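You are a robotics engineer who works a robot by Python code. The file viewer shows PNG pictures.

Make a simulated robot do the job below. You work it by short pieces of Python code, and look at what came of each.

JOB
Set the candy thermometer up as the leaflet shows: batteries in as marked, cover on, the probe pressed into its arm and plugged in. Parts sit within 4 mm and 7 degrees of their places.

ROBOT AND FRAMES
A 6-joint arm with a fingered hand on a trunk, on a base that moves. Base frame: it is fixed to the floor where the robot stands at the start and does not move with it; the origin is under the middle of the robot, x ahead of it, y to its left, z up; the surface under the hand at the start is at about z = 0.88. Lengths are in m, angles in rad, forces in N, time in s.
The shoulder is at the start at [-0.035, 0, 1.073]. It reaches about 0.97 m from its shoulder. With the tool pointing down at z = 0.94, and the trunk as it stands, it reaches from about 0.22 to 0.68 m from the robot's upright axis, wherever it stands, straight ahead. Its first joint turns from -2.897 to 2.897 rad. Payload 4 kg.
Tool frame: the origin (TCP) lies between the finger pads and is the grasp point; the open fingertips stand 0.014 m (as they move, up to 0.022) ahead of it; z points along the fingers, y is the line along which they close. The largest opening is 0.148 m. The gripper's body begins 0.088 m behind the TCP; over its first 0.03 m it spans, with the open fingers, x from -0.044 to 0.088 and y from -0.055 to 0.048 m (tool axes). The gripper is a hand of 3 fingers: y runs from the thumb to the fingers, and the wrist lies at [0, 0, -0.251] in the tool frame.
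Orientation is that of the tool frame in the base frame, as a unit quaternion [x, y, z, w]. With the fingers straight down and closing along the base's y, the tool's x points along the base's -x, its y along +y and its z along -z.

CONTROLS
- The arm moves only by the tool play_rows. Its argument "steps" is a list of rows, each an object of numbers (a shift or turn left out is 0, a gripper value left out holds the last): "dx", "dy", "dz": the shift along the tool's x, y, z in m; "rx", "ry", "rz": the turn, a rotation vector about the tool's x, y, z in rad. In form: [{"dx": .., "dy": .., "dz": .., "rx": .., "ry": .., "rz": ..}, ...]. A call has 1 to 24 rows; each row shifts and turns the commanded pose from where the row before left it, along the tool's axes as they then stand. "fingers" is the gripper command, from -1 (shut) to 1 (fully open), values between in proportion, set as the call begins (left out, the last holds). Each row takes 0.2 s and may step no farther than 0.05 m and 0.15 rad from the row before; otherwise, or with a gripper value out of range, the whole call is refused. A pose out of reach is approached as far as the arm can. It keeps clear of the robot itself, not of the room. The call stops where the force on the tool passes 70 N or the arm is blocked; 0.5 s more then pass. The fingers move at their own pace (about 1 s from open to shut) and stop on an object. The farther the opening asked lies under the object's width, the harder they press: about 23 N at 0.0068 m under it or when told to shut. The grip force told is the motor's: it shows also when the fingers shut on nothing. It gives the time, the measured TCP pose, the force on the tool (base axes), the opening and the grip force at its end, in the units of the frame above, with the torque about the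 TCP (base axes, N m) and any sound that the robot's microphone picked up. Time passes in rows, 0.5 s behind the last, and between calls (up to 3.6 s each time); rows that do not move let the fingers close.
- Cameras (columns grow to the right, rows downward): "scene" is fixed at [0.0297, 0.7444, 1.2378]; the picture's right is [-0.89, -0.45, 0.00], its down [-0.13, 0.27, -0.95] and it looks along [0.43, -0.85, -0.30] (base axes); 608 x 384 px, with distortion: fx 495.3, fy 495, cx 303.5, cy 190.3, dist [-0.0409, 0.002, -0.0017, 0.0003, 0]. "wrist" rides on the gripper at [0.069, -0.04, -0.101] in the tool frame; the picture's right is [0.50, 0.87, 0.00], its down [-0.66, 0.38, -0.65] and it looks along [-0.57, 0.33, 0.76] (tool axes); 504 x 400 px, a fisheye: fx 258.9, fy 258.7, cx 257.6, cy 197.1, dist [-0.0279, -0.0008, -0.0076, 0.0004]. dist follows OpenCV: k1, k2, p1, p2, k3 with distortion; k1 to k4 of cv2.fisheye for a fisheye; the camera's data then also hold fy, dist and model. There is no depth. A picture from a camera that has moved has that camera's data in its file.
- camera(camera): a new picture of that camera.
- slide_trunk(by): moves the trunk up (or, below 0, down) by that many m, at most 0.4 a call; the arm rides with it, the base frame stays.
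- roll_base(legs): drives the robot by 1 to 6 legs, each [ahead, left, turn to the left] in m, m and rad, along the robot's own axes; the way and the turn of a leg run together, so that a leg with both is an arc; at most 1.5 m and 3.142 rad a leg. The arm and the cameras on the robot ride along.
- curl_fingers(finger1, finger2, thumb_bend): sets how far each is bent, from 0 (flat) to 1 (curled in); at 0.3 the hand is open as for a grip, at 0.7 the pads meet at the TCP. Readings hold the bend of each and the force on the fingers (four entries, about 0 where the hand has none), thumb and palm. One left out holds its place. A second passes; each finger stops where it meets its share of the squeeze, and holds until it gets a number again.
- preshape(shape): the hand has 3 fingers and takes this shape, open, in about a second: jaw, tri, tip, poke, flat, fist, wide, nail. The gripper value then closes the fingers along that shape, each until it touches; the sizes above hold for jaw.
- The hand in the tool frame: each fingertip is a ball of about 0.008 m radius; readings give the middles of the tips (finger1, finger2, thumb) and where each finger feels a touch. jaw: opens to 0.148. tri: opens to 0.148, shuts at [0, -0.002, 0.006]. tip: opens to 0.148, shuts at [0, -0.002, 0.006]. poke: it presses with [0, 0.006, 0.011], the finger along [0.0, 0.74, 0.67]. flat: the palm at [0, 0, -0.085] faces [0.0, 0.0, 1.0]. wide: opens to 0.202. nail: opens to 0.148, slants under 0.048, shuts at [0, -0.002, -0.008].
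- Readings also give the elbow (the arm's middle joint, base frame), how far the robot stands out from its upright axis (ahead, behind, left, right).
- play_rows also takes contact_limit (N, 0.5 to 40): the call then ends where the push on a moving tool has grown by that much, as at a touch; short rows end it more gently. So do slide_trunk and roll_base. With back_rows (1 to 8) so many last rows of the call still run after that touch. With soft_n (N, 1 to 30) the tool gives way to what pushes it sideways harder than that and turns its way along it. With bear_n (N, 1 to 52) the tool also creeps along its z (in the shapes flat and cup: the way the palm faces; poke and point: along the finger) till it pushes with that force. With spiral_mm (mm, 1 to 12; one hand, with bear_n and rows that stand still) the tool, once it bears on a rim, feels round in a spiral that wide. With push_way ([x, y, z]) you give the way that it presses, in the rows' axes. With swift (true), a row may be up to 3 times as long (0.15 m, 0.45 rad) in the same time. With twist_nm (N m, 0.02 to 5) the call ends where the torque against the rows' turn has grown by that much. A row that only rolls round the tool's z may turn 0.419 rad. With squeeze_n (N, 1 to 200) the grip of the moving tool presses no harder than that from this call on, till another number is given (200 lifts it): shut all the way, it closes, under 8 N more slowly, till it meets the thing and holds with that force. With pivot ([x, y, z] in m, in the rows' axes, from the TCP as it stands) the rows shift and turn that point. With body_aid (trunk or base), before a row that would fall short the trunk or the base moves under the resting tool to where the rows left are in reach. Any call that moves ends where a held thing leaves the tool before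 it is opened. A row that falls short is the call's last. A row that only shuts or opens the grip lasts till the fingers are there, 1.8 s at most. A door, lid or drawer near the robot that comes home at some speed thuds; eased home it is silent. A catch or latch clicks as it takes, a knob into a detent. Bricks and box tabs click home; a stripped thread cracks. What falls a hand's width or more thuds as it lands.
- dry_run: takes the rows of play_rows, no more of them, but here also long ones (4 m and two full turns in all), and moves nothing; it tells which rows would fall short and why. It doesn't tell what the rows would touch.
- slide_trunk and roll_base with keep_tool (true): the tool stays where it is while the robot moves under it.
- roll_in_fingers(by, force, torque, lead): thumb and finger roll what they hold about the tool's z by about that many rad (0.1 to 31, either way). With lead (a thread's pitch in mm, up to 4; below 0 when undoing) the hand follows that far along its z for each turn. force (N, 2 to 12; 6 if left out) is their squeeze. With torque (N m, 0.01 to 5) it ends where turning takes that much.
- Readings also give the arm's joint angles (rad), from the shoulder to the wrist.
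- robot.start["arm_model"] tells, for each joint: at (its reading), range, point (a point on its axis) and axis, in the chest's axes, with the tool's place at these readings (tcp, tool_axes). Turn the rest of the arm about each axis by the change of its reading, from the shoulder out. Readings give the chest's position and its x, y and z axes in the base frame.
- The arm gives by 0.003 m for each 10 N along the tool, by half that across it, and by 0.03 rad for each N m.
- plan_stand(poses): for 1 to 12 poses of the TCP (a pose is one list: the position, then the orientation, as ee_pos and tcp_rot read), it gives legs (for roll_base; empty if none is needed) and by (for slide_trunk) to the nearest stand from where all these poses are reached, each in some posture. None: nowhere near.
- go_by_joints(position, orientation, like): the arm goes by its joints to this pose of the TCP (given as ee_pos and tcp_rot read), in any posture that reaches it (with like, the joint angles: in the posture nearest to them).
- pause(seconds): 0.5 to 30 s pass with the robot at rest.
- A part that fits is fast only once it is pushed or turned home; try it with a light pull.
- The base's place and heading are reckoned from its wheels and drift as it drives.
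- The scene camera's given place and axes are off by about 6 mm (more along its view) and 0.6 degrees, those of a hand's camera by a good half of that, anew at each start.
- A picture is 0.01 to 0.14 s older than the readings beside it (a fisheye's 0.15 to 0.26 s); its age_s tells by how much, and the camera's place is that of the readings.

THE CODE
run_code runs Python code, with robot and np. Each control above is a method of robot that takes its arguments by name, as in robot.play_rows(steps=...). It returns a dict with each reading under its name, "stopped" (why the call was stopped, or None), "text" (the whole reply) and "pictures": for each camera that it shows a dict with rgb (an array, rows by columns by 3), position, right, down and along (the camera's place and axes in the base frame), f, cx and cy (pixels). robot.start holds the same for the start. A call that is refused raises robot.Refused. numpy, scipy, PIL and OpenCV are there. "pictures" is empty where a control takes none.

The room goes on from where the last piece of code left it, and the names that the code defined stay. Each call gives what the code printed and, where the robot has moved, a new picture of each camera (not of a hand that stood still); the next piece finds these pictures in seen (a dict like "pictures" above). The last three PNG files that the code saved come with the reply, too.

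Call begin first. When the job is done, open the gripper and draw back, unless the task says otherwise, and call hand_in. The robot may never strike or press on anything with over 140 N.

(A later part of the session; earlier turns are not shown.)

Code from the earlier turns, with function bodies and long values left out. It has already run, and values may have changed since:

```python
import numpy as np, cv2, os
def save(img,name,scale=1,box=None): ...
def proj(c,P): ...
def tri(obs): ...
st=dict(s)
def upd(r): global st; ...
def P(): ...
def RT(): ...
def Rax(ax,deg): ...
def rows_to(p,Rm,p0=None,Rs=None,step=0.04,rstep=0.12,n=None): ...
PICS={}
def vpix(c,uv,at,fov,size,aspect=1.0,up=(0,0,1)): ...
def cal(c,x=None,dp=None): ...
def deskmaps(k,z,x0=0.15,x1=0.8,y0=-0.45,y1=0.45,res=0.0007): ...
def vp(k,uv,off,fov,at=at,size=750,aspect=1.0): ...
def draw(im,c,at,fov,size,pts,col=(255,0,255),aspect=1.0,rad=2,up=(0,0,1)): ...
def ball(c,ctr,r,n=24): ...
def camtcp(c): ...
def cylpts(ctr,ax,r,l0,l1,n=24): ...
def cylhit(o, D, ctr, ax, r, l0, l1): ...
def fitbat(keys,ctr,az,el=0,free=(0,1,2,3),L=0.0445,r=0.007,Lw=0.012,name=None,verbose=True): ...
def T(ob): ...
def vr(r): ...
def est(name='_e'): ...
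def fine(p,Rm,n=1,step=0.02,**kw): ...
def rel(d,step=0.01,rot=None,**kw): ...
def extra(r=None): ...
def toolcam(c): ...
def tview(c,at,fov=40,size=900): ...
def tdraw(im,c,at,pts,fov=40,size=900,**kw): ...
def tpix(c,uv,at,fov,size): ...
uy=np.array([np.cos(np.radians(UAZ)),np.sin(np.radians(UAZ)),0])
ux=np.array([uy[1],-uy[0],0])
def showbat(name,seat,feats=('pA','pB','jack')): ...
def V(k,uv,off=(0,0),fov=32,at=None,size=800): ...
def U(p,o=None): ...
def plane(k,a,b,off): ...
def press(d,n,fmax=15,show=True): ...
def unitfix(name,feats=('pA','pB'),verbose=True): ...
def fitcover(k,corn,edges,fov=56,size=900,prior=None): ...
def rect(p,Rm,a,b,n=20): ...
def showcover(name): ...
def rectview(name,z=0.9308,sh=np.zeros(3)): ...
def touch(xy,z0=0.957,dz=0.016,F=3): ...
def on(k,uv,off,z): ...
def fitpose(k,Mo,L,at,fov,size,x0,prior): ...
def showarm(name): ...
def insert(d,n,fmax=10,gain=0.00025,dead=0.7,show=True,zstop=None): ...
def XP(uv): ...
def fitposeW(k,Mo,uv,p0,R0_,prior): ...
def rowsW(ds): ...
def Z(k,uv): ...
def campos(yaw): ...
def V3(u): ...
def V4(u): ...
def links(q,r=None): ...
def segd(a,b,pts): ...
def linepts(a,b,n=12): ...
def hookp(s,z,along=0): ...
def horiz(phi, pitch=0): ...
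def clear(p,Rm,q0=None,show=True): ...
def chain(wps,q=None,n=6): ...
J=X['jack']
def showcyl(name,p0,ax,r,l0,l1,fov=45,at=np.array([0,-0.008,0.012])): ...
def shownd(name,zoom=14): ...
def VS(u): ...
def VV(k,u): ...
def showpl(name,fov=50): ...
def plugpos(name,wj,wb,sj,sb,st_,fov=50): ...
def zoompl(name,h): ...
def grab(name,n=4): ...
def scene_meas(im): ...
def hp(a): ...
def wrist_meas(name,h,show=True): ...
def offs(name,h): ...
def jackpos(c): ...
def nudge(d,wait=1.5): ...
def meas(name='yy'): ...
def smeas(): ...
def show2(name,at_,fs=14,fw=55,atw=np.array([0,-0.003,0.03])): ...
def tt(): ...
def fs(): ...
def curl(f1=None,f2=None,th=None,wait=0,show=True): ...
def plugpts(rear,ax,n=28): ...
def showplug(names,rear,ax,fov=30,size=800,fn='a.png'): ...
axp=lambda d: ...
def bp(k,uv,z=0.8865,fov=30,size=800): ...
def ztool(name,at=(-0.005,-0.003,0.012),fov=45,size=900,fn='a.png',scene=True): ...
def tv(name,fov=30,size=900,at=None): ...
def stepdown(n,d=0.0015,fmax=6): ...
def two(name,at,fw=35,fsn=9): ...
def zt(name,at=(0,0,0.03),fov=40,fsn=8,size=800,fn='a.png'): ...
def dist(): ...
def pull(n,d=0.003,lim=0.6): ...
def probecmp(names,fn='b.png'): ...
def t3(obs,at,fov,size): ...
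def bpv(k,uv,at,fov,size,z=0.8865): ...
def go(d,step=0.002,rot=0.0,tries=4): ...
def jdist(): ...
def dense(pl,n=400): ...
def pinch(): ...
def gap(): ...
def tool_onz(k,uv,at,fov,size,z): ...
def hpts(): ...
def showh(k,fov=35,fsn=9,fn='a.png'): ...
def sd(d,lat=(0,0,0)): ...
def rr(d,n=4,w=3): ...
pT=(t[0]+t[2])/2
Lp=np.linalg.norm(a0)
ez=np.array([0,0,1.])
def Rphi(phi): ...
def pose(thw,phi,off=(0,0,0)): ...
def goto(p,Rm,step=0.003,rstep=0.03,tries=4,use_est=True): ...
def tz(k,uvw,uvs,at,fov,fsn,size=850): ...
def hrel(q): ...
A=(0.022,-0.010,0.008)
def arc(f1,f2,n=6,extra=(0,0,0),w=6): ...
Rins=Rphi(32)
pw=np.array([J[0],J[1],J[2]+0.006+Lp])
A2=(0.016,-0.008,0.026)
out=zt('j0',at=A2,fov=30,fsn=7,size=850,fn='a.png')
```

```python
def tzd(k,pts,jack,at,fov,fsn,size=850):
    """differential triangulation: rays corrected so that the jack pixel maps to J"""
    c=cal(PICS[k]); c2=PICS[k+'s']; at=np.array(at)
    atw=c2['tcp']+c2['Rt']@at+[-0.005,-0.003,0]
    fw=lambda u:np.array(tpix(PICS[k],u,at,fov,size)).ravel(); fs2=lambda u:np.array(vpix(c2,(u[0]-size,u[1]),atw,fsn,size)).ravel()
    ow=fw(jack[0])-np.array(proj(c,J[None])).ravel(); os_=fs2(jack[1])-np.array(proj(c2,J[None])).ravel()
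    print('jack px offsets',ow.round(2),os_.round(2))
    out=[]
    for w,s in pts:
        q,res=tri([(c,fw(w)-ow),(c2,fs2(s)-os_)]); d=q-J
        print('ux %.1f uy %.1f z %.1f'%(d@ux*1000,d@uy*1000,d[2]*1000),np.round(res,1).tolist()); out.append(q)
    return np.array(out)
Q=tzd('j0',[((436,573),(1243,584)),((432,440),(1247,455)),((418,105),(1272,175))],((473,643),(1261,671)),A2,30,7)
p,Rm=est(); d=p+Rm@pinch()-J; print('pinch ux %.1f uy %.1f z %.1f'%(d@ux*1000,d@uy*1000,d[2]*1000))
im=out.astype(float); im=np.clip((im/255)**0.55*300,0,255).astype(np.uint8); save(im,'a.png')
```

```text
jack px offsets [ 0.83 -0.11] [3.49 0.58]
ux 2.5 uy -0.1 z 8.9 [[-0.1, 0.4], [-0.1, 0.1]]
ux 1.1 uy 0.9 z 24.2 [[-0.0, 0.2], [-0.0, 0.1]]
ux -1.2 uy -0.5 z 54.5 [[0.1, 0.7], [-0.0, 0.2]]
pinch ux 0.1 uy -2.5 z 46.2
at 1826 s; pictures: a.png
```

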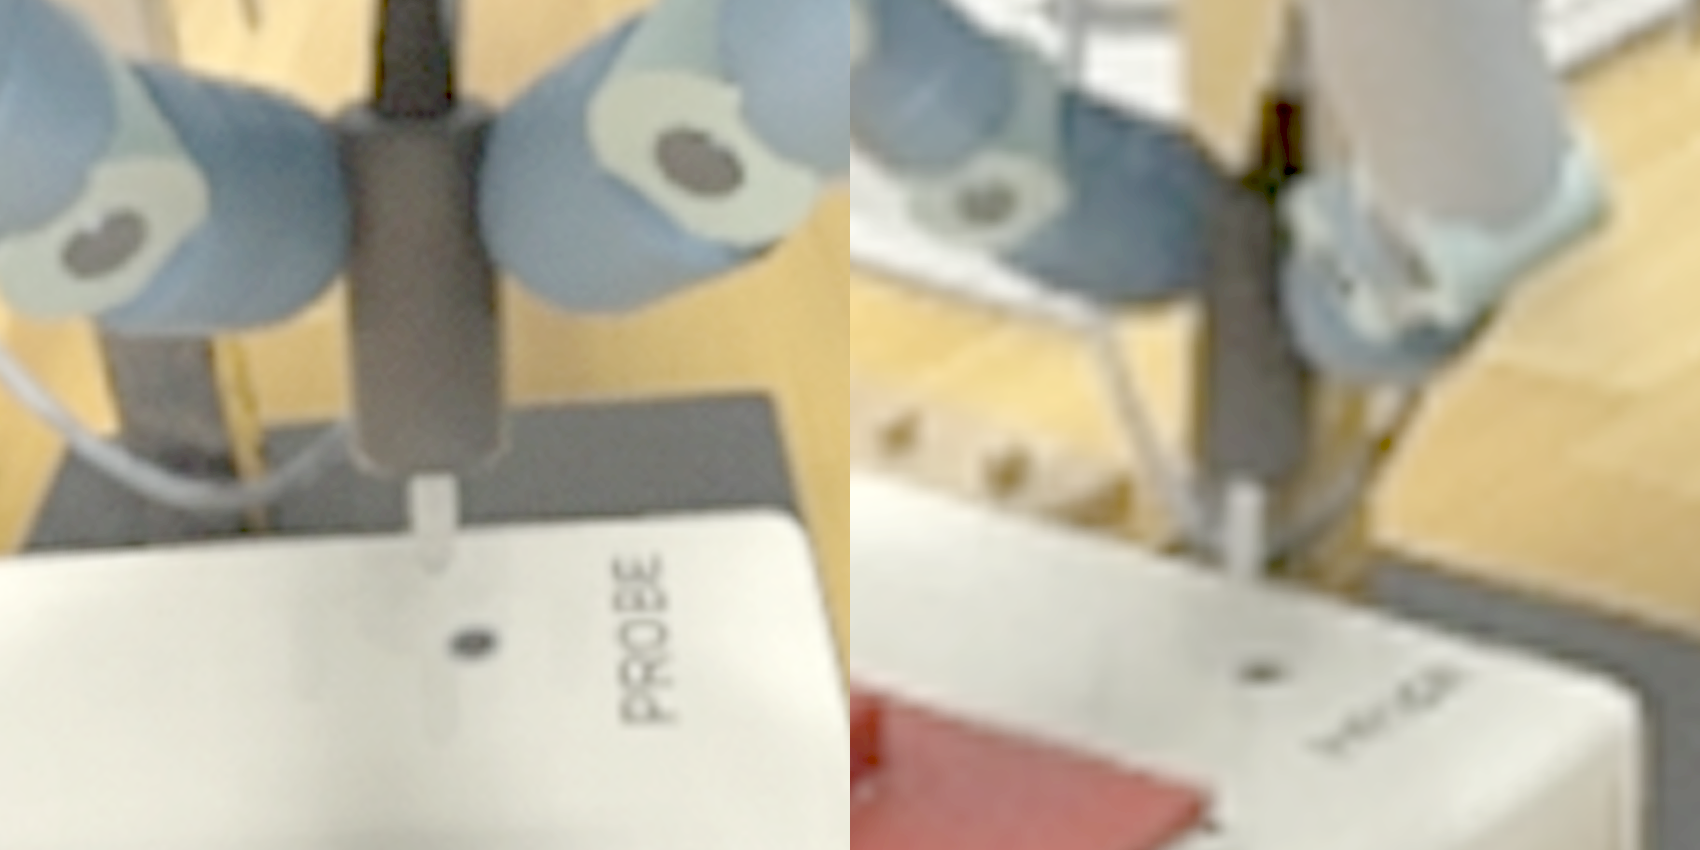

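```python
print(Rax(uy,4.3)@np.array([0,0,-1.])@ux)
def relpiv(d,Rw,piv,n=4,w=4):
    p,Rm=P(),RT(); pw=p+Rm@piv; R2=Rw@Rm; p2=pw+np.array(d)-R2@piv
    upd(robot.play_rows(steps=rows_to(p2,R2,p,Rm,n=n)+[{}]*w))
    if st['stopped']: print(st['stopped'])
relpiv(-ez*0.0055+ux*0.0003,Rax(uy,4.3),pT,n=6)
fs()
def zj(name):
    out=zt(name,at=A2,fov=30,fsn=7,size=850,fn=None)
    im=np.clip((out.astype(float)/255)**0.8*300,0,255).astype(np.uint8); save(im,'a.png')
zj('j1')
```

```text
-0.0749787268263277
bend [0.66, 0.48, 0.67] ff [6.3, 0.0, 0.0, 0.1, 6.3, 0.1] tips [[12.5, 9.3, 8.8], [-41.5, 24.0, 6.2], [0.2, -13.3, 5.4]] rho [15.6 47.9 13.3]
at 1828 s; pictures: scene, wrist, _v.png, a.png
```

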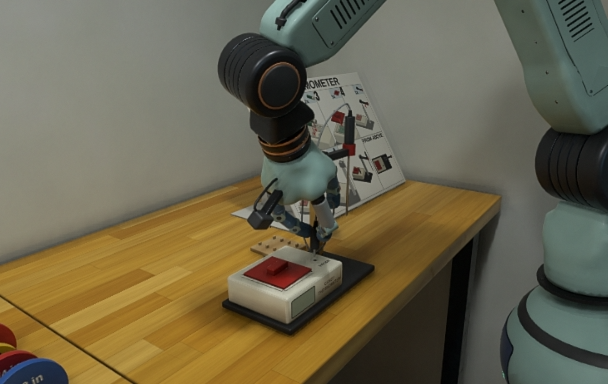

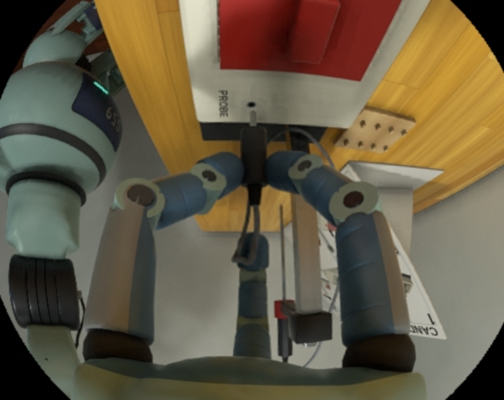

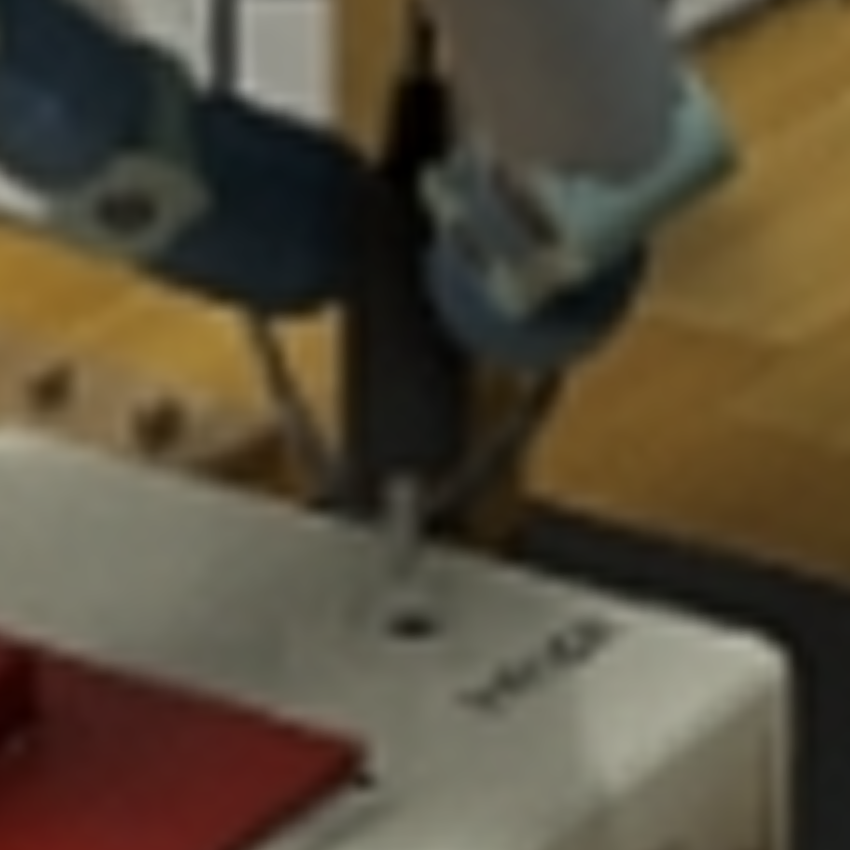

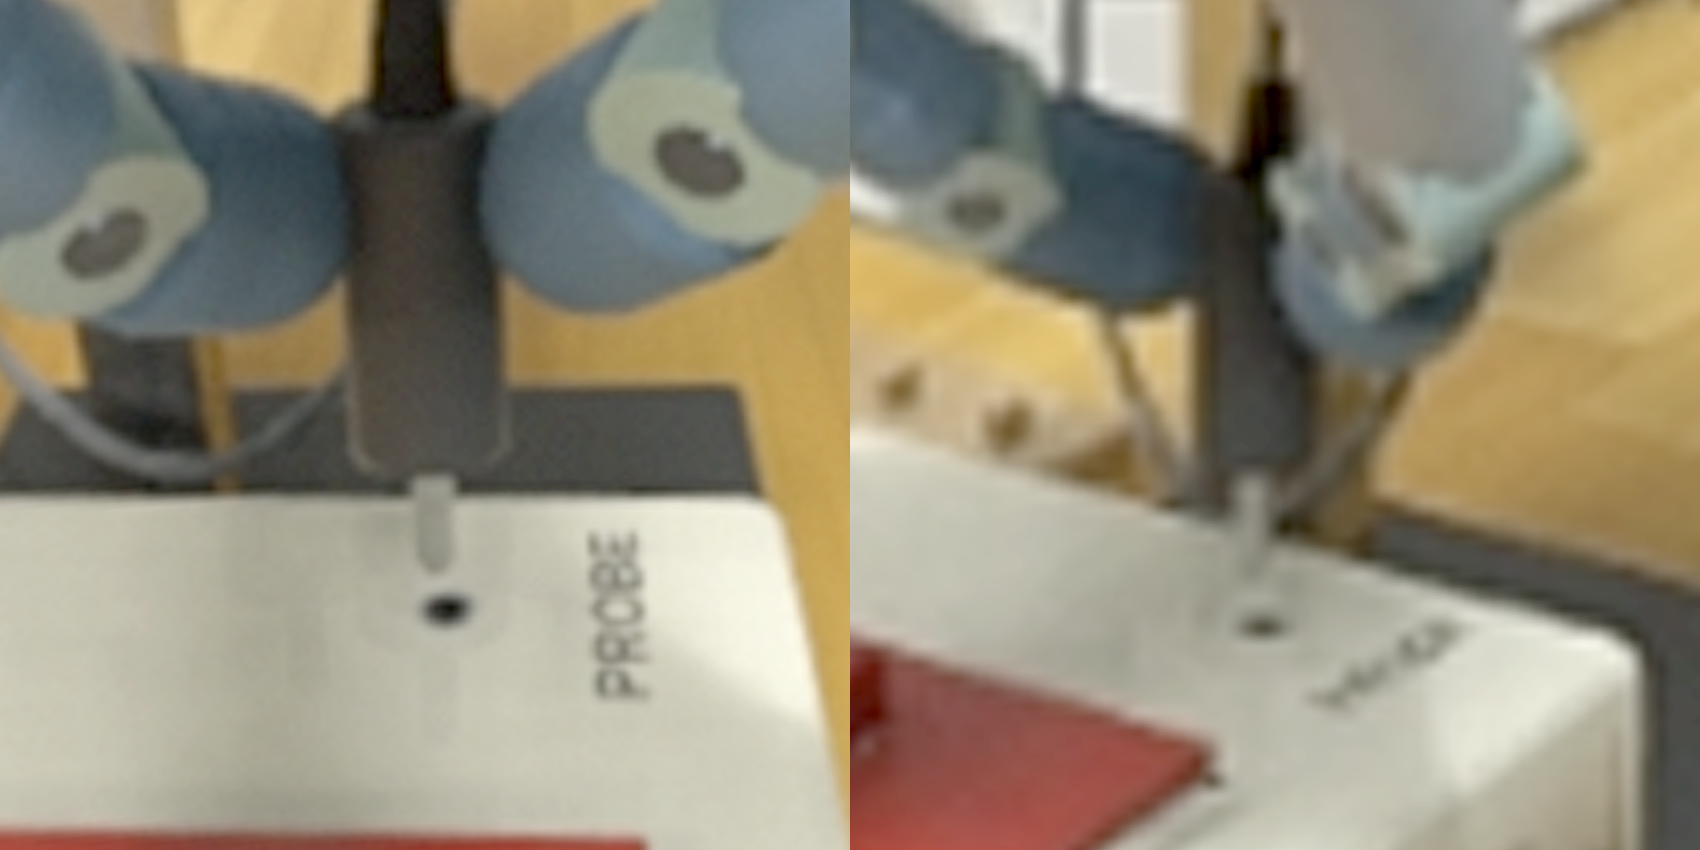

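```python
Q=tzd('j1',[((436,573),(1252,578)),((432,440),(1253,450)),((418,105),(1261,170))],((446,609),(1263,626)),A2,30,7)
p,Rm=est(); d=p+Rm@pinch()-J; print('pinch ux %.1f uy %.1f z %.1f'%(d@ux*1000,d@uy*1000,d[2]*1000))
```

```text
jack px offsets [-1.11 -0.05] [3.52 0.68]
ux 0.6 uy 1.3 z 5.6 [[-0.1, 0.4], [-0.1, 0.1]]
ux 0.5 uy 1.1 z 20.0 [[-0.0, 0.2], [-0.0, 0.1]]
ux 0.5 uy -0.7 z 50.1 [[0.0, 0.0], [-0.0, 0.0]]
pinch ux 0.9 uy -2.1 z 41.9
at 1828 s; pictures: none, as the robot has not moved
```

```python
rr(-ux*0.0005-uy*0.001-ez*0.0035,n=4,w=6); print(st['mean force']); zj('j2')
```

```text
[0.19, 0.08, -0.21]
at 1831 s; pictures: scene, wrist, _v.png, a.png
```

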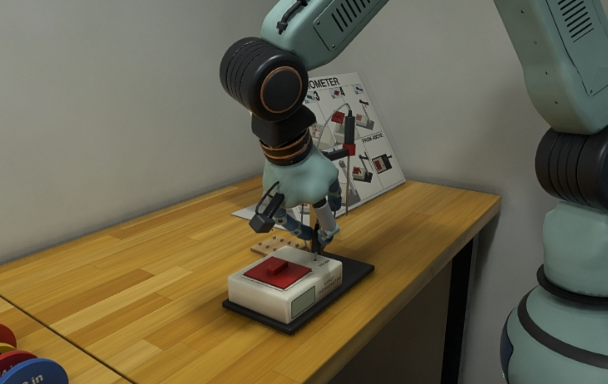

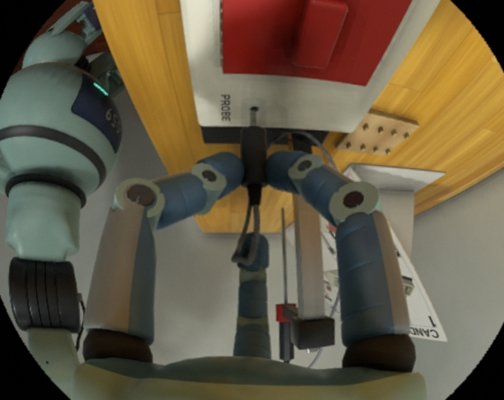

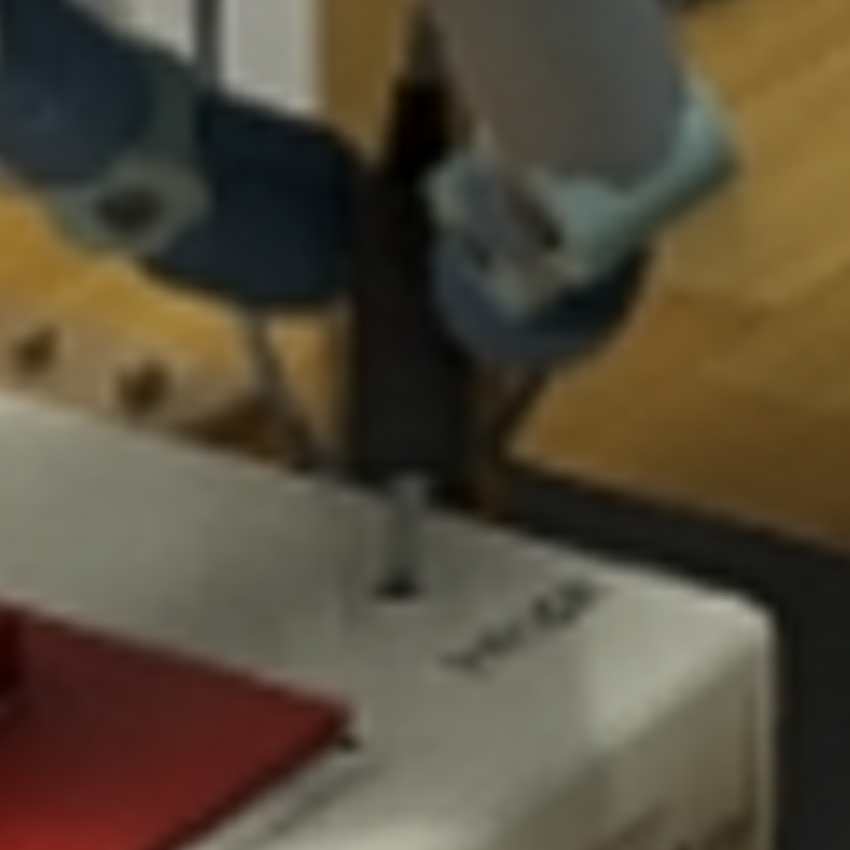

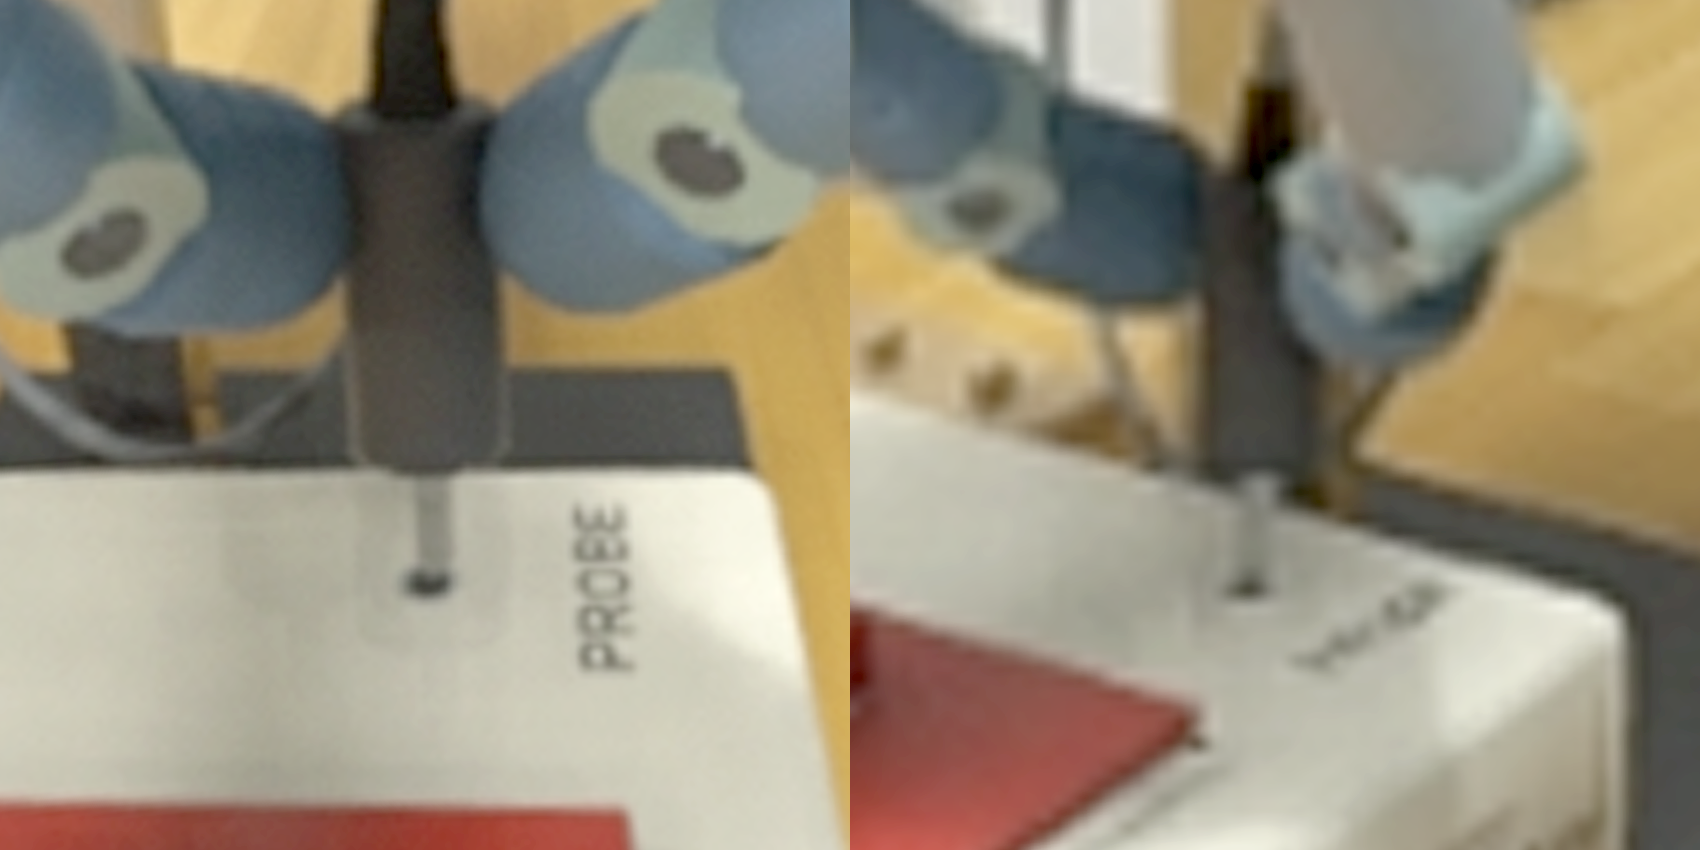

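```python
def push(d,lat=(0,0,0),n=2,w=6):
    rows=[dict(zip(('dx','dy','dz'),map(float,RT().T@(np.array(lat)-ez*d)/n)))]*n+[{}]*w
    r=robot.play_rows(steps=rows); upd(r); F=np.array(st.get('mean force',st['ft_force'])); txt=r['text']
    p,Rm=est(); dd=p+Rm@pinch()-J
    print('pinch ux %.1f uy %.1f z %.1f'%(dd@ux*1000,dd@uy*1000,dd[2]*1000),'F ux %.1f uy %.1f z %.1f'%(F@ux,F@uy,F[2]),st['finger forces'][0],st['finger forces'][4],'gap %.1f'%gap(),r['stopped'],[k+':'+str(r[k]) for k in r if 'sound' in k or 'heard' in k])
    return F
F=push(0.001,ux*0.0005+uy*0.0002)
for i in range(3):
    F=push(0.0013)
    if F[2]>1.8: break
zj('j3')
```

```text
pinch ux -0.4 uy -3.4 z 36.7 F ux 0.2 uy -0.0 z -0.3 6.2 6.3 gap 26.0 None []
pinch ux 0.5 uy -2.7 z 35.6 F ux -0.1 uy -0.0 z -0.0 6.3 6.3 gap 26.0 None []
pinch ux 0.3 uy -3.3 z 33.9 F ux -0.2 uy -0.3 z -0.1 6.3 6.3 gap 26.0 None []
pinch ux 0.9 uy -2.8 z 33.2 F ux -0.1 uy 0.1 z 1.4 6.6 6.5 gap 26.0 None []
at 1838 s; pictures: scene, wrist, _v.png, a.png
```

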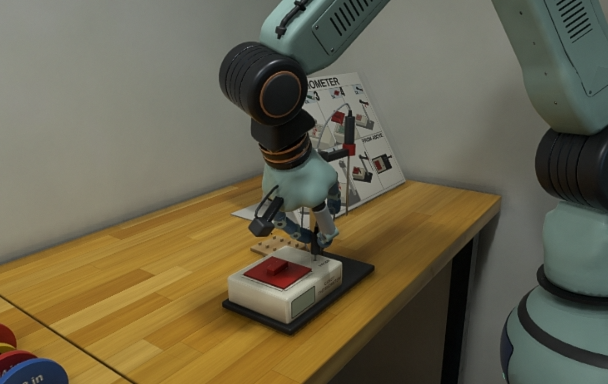

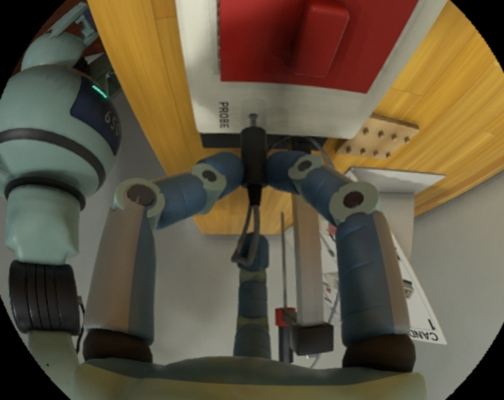

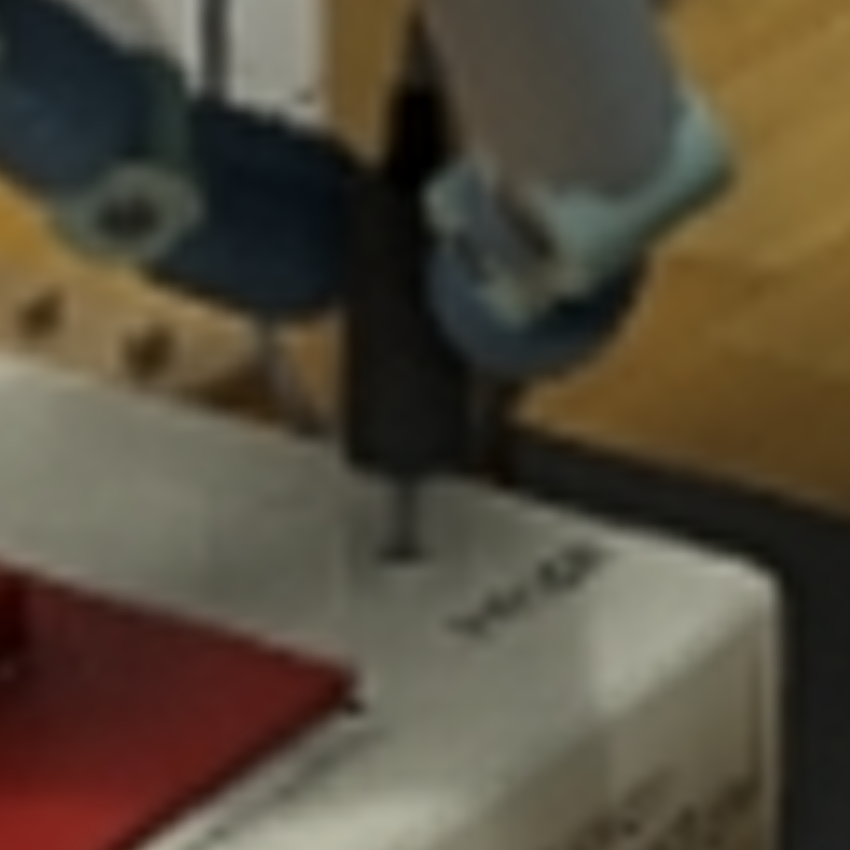

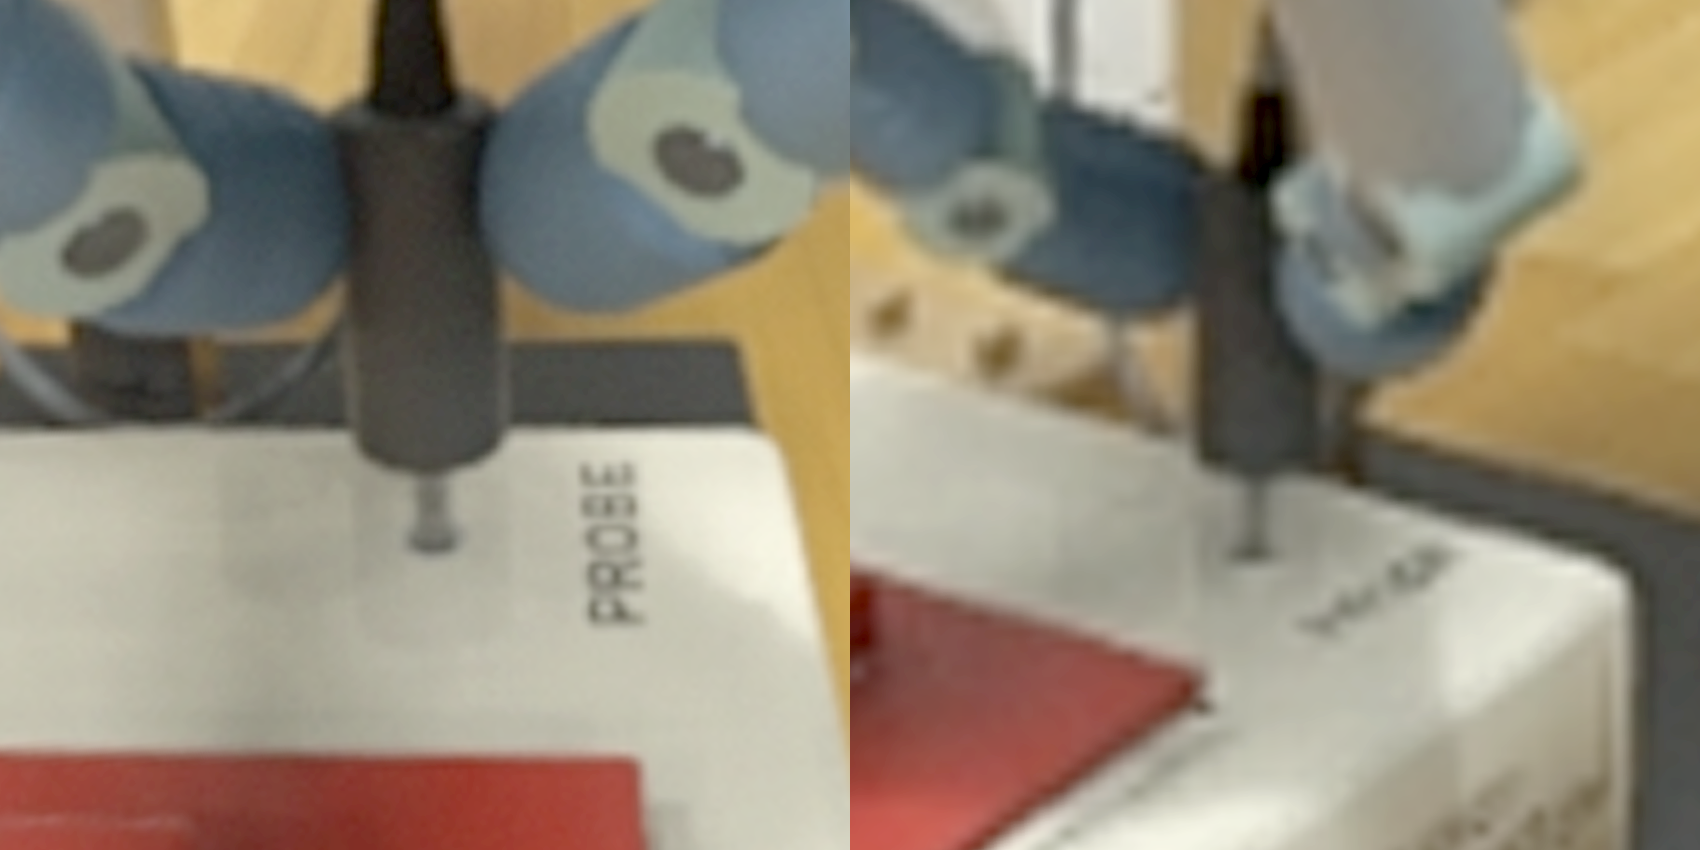

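```python
F=push(0.001,uy*0.0006)
for i in range(3):
    if F[2]>4.5 or gap()<24.8: break
    F=push(0.001)
fs(); zj('j4')
```

```text
pinch ux -0.8 uy -1.5 z 33.6 F ux 0.3 uy -0.4 z 2.2 6.9 6.8 gap 24.7 None []
bend [0.66, 0.48, 0.67] ff [6.9, 0.0, 0.0, 0.0, 6.8, 0.0] tips [[10.6, 9.0, 7.1], [-41.5, 24.0, 6.2], [0.2, -13.3, 5.4]] rho [13.9 47.9 13.3]
at 1840 s; pictures: scene, wrist, _v.png, a.png
```

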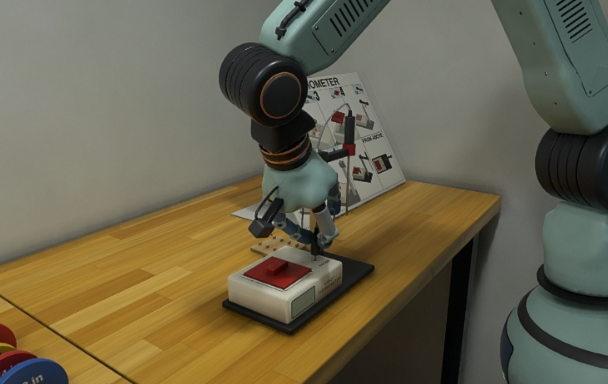

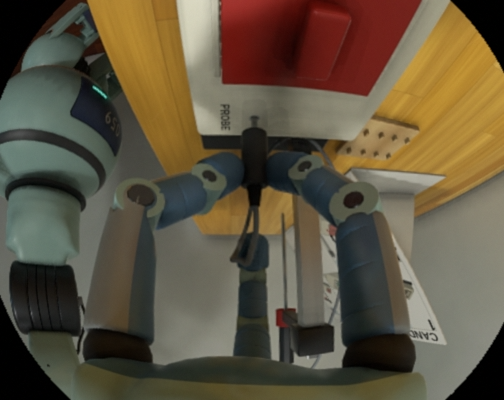

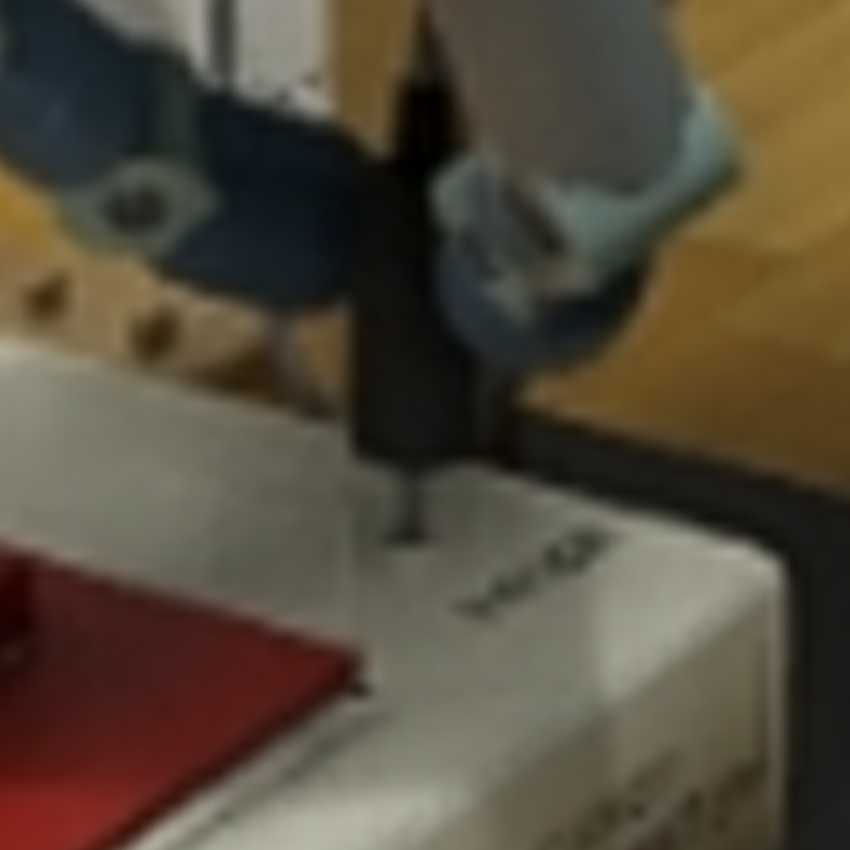

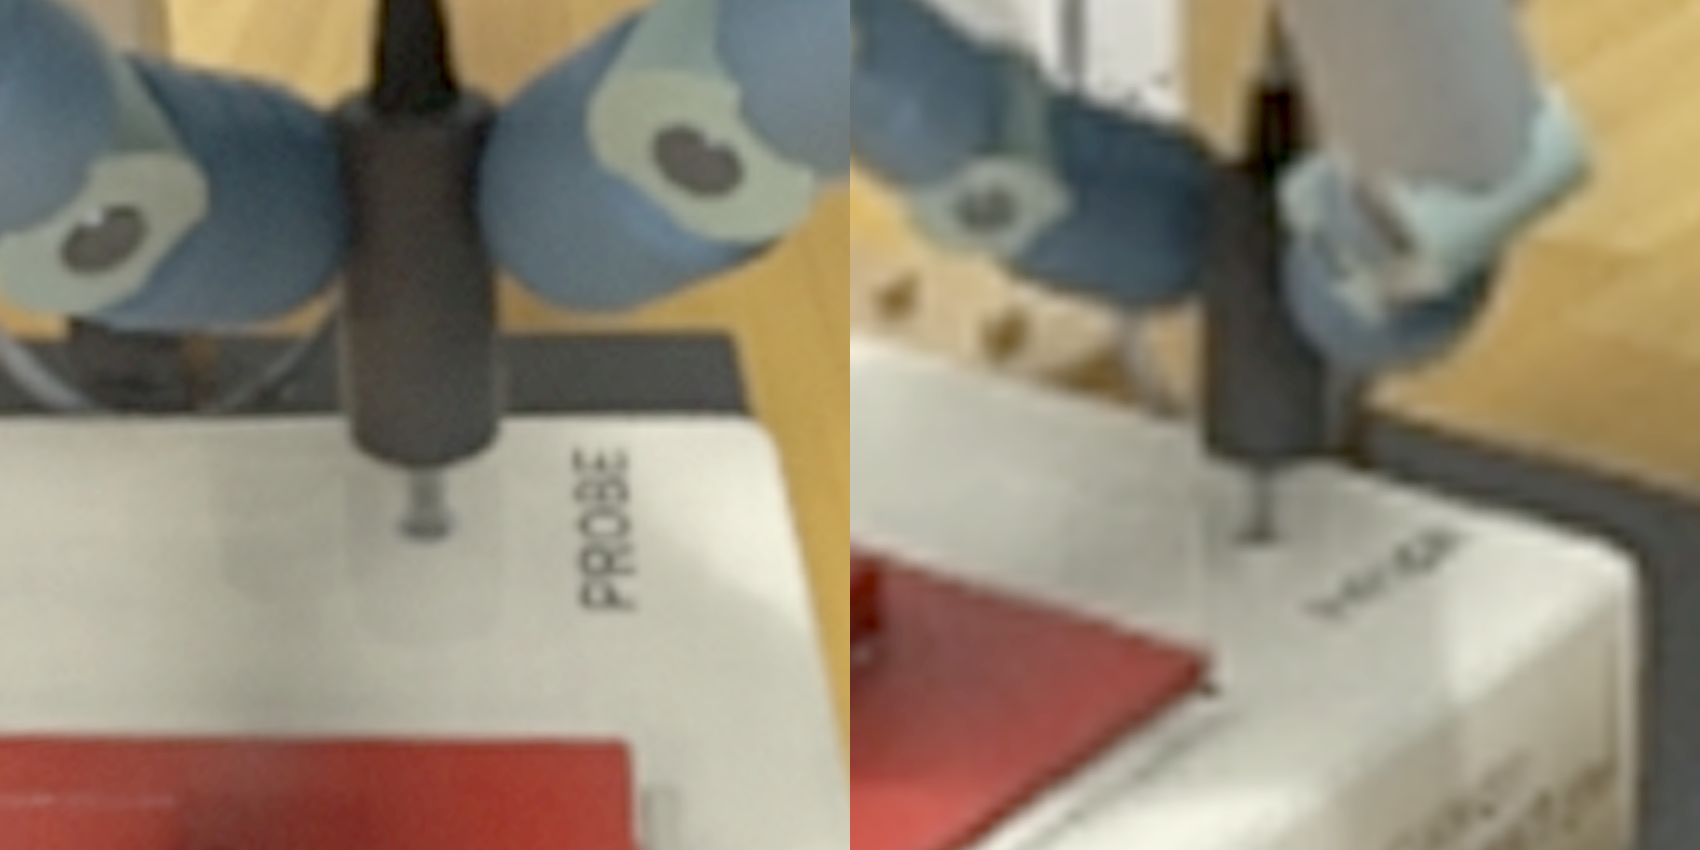

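```python
for i in range(4):
    F=push(0.001)
    if F[2]>4.6 or gap()<23.5: break
fs(); zj('j5')
```

```text
pinch ux -0.8 uy -1.4 z 32.8 F ux -0.1 uy -0.0 z 1.6 4.7 5.2 gap 25.6 None []
pinch ux -0.9 uy -0.7 z 29.0 F ux 0.1 uy 0.2 z 1.5 2.7 2.6 gap 26.0 None []
pinch ux -1.4 uy 0.7 z 28.5 F ux 0.1 uy 0.5 z 0.1 1.6 1.0 gap 19.6 None []
bend [0.66, 0.48, 0.66] ff [1.6, 0.0, 0.0, 0.0, 1.0, 0.0] tips [[13.5, 2.7, 7.0], [-41.5, 24.0, 6.2], [0.5, -11.4, 3.2]] rho [13.8 47.9 11.4]
at 1848 s; pictures: scene, wrist, _v.png, a.png
```

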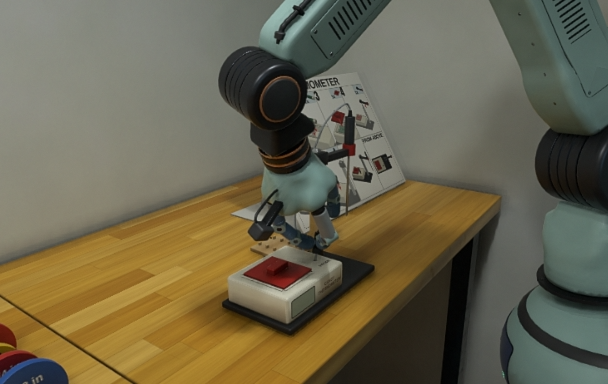

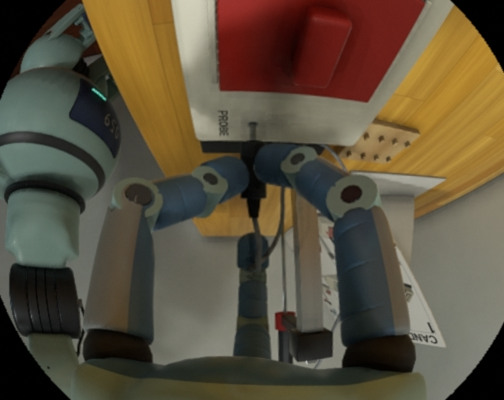

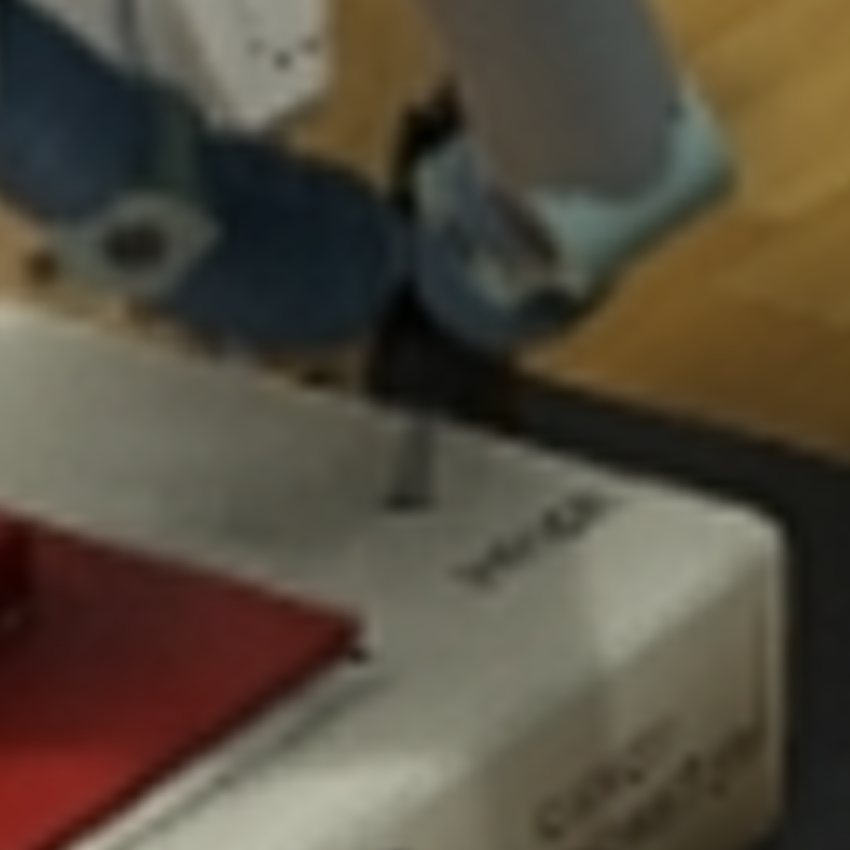

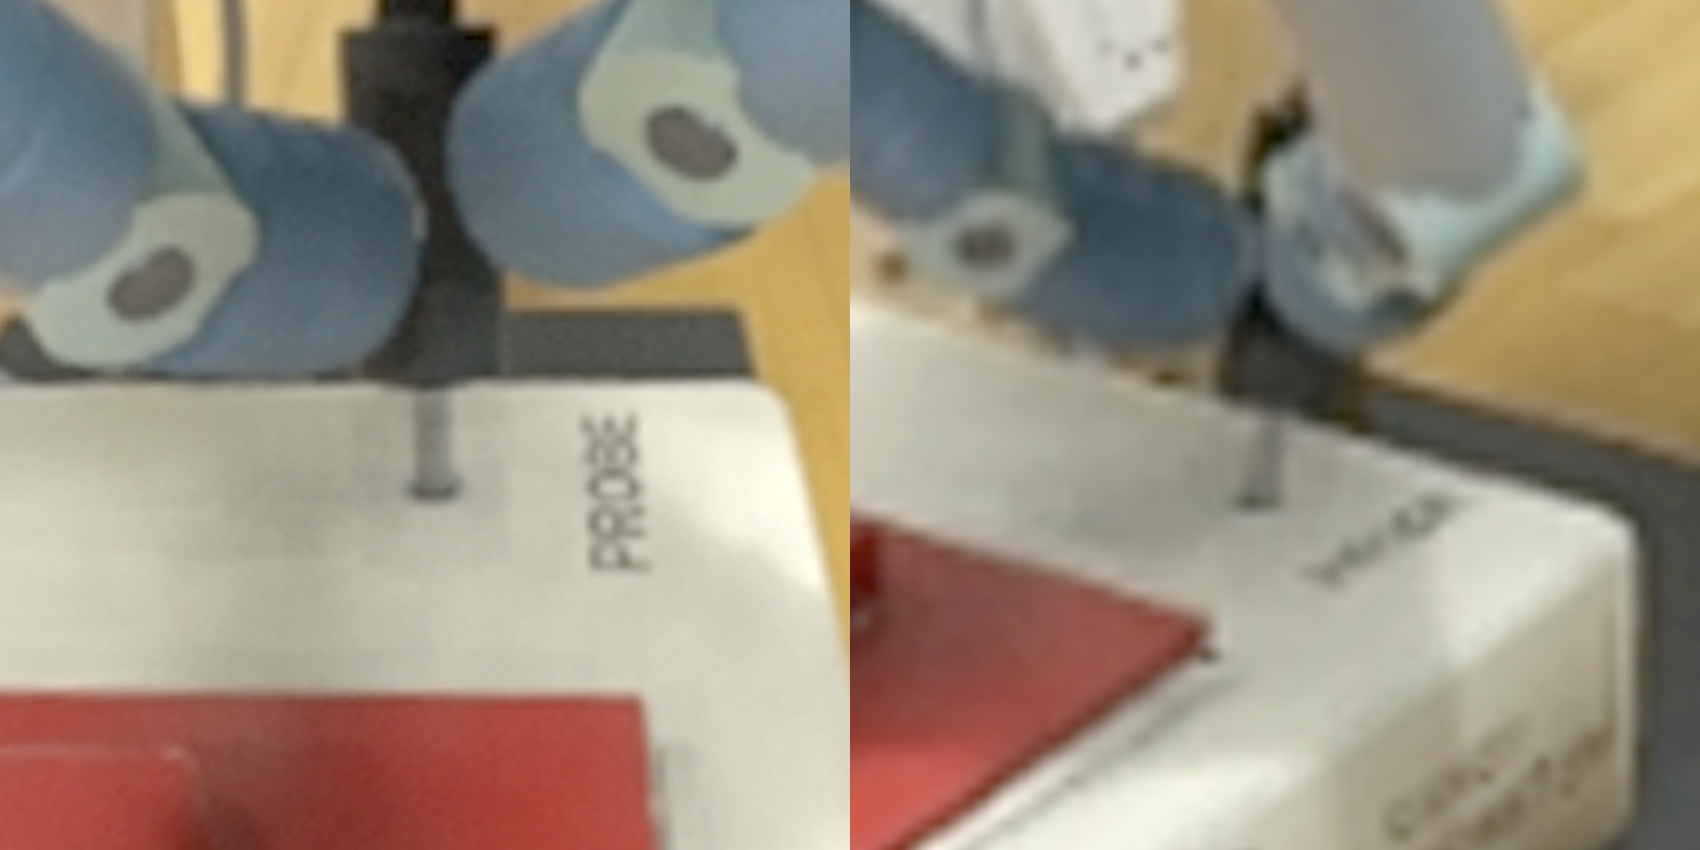

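```python
A3=(0.0,0.0,0.012)
out=zt('k0',at=A3,fov=50,fsn=12,size=850,fn=None)
save(np.clip((out.astype(float)/255)**0.7*300,0,255).astype(np.uint8),'a.png')
Q=tzd('j5',[((433,385),(1270,385)),((419,35),(1335,120))],((434,490),(1257,501)),A2,30,7)
p,Rm=est()
def jr(q): d=q-J; return np.round([d@ux*1000,d@uy*1000,d[2]*1000],1)
print([jr(p+Rm@t) for t in tt()], st.get('touch'))
if st.get('touch'): print([jr(p+Rm@np.array(t)) for t in st['touch'] if t])
fs(); print(st['mean force'])
```

```text
jack px offsets [ 0.75 -0.83] [3.49 0.72]
ux -0.4 uy -1.2 z 11.6 [[-0.2, 2.1], [-0.3, 0.7]]
ux 0.7 uy -15.3 z 36.9 [[0.1, 0.3], [0.0, 0.1]]
[array([ 7.5,  2.6, 27. ]), array([  2.8, -48. ,  56.1]), array([-10.6,  -0.8,  31.2])] [[0.0081, 0.0009, 0.0105], None, [-0.0005, -0.005, 0.0074]]
[array([ 4.3, -2.8, 25. ]), array([-5. , -6. , 29.8])]
bend [0.67, 0.48, 0.66] ff [1.5, 0.1, 0.0, 0.0, 0.9, 0.1] tips [[13.0, 2.4, 6.3], [-41.5, 24.0, 6.2], [0.5, -11.4, 3.2]] rho [13.2 47.9 11.4]
[0.48, 0.95, -0.26]
at 1848 s; pictures: scene, wrist, _v.png, a.png
```

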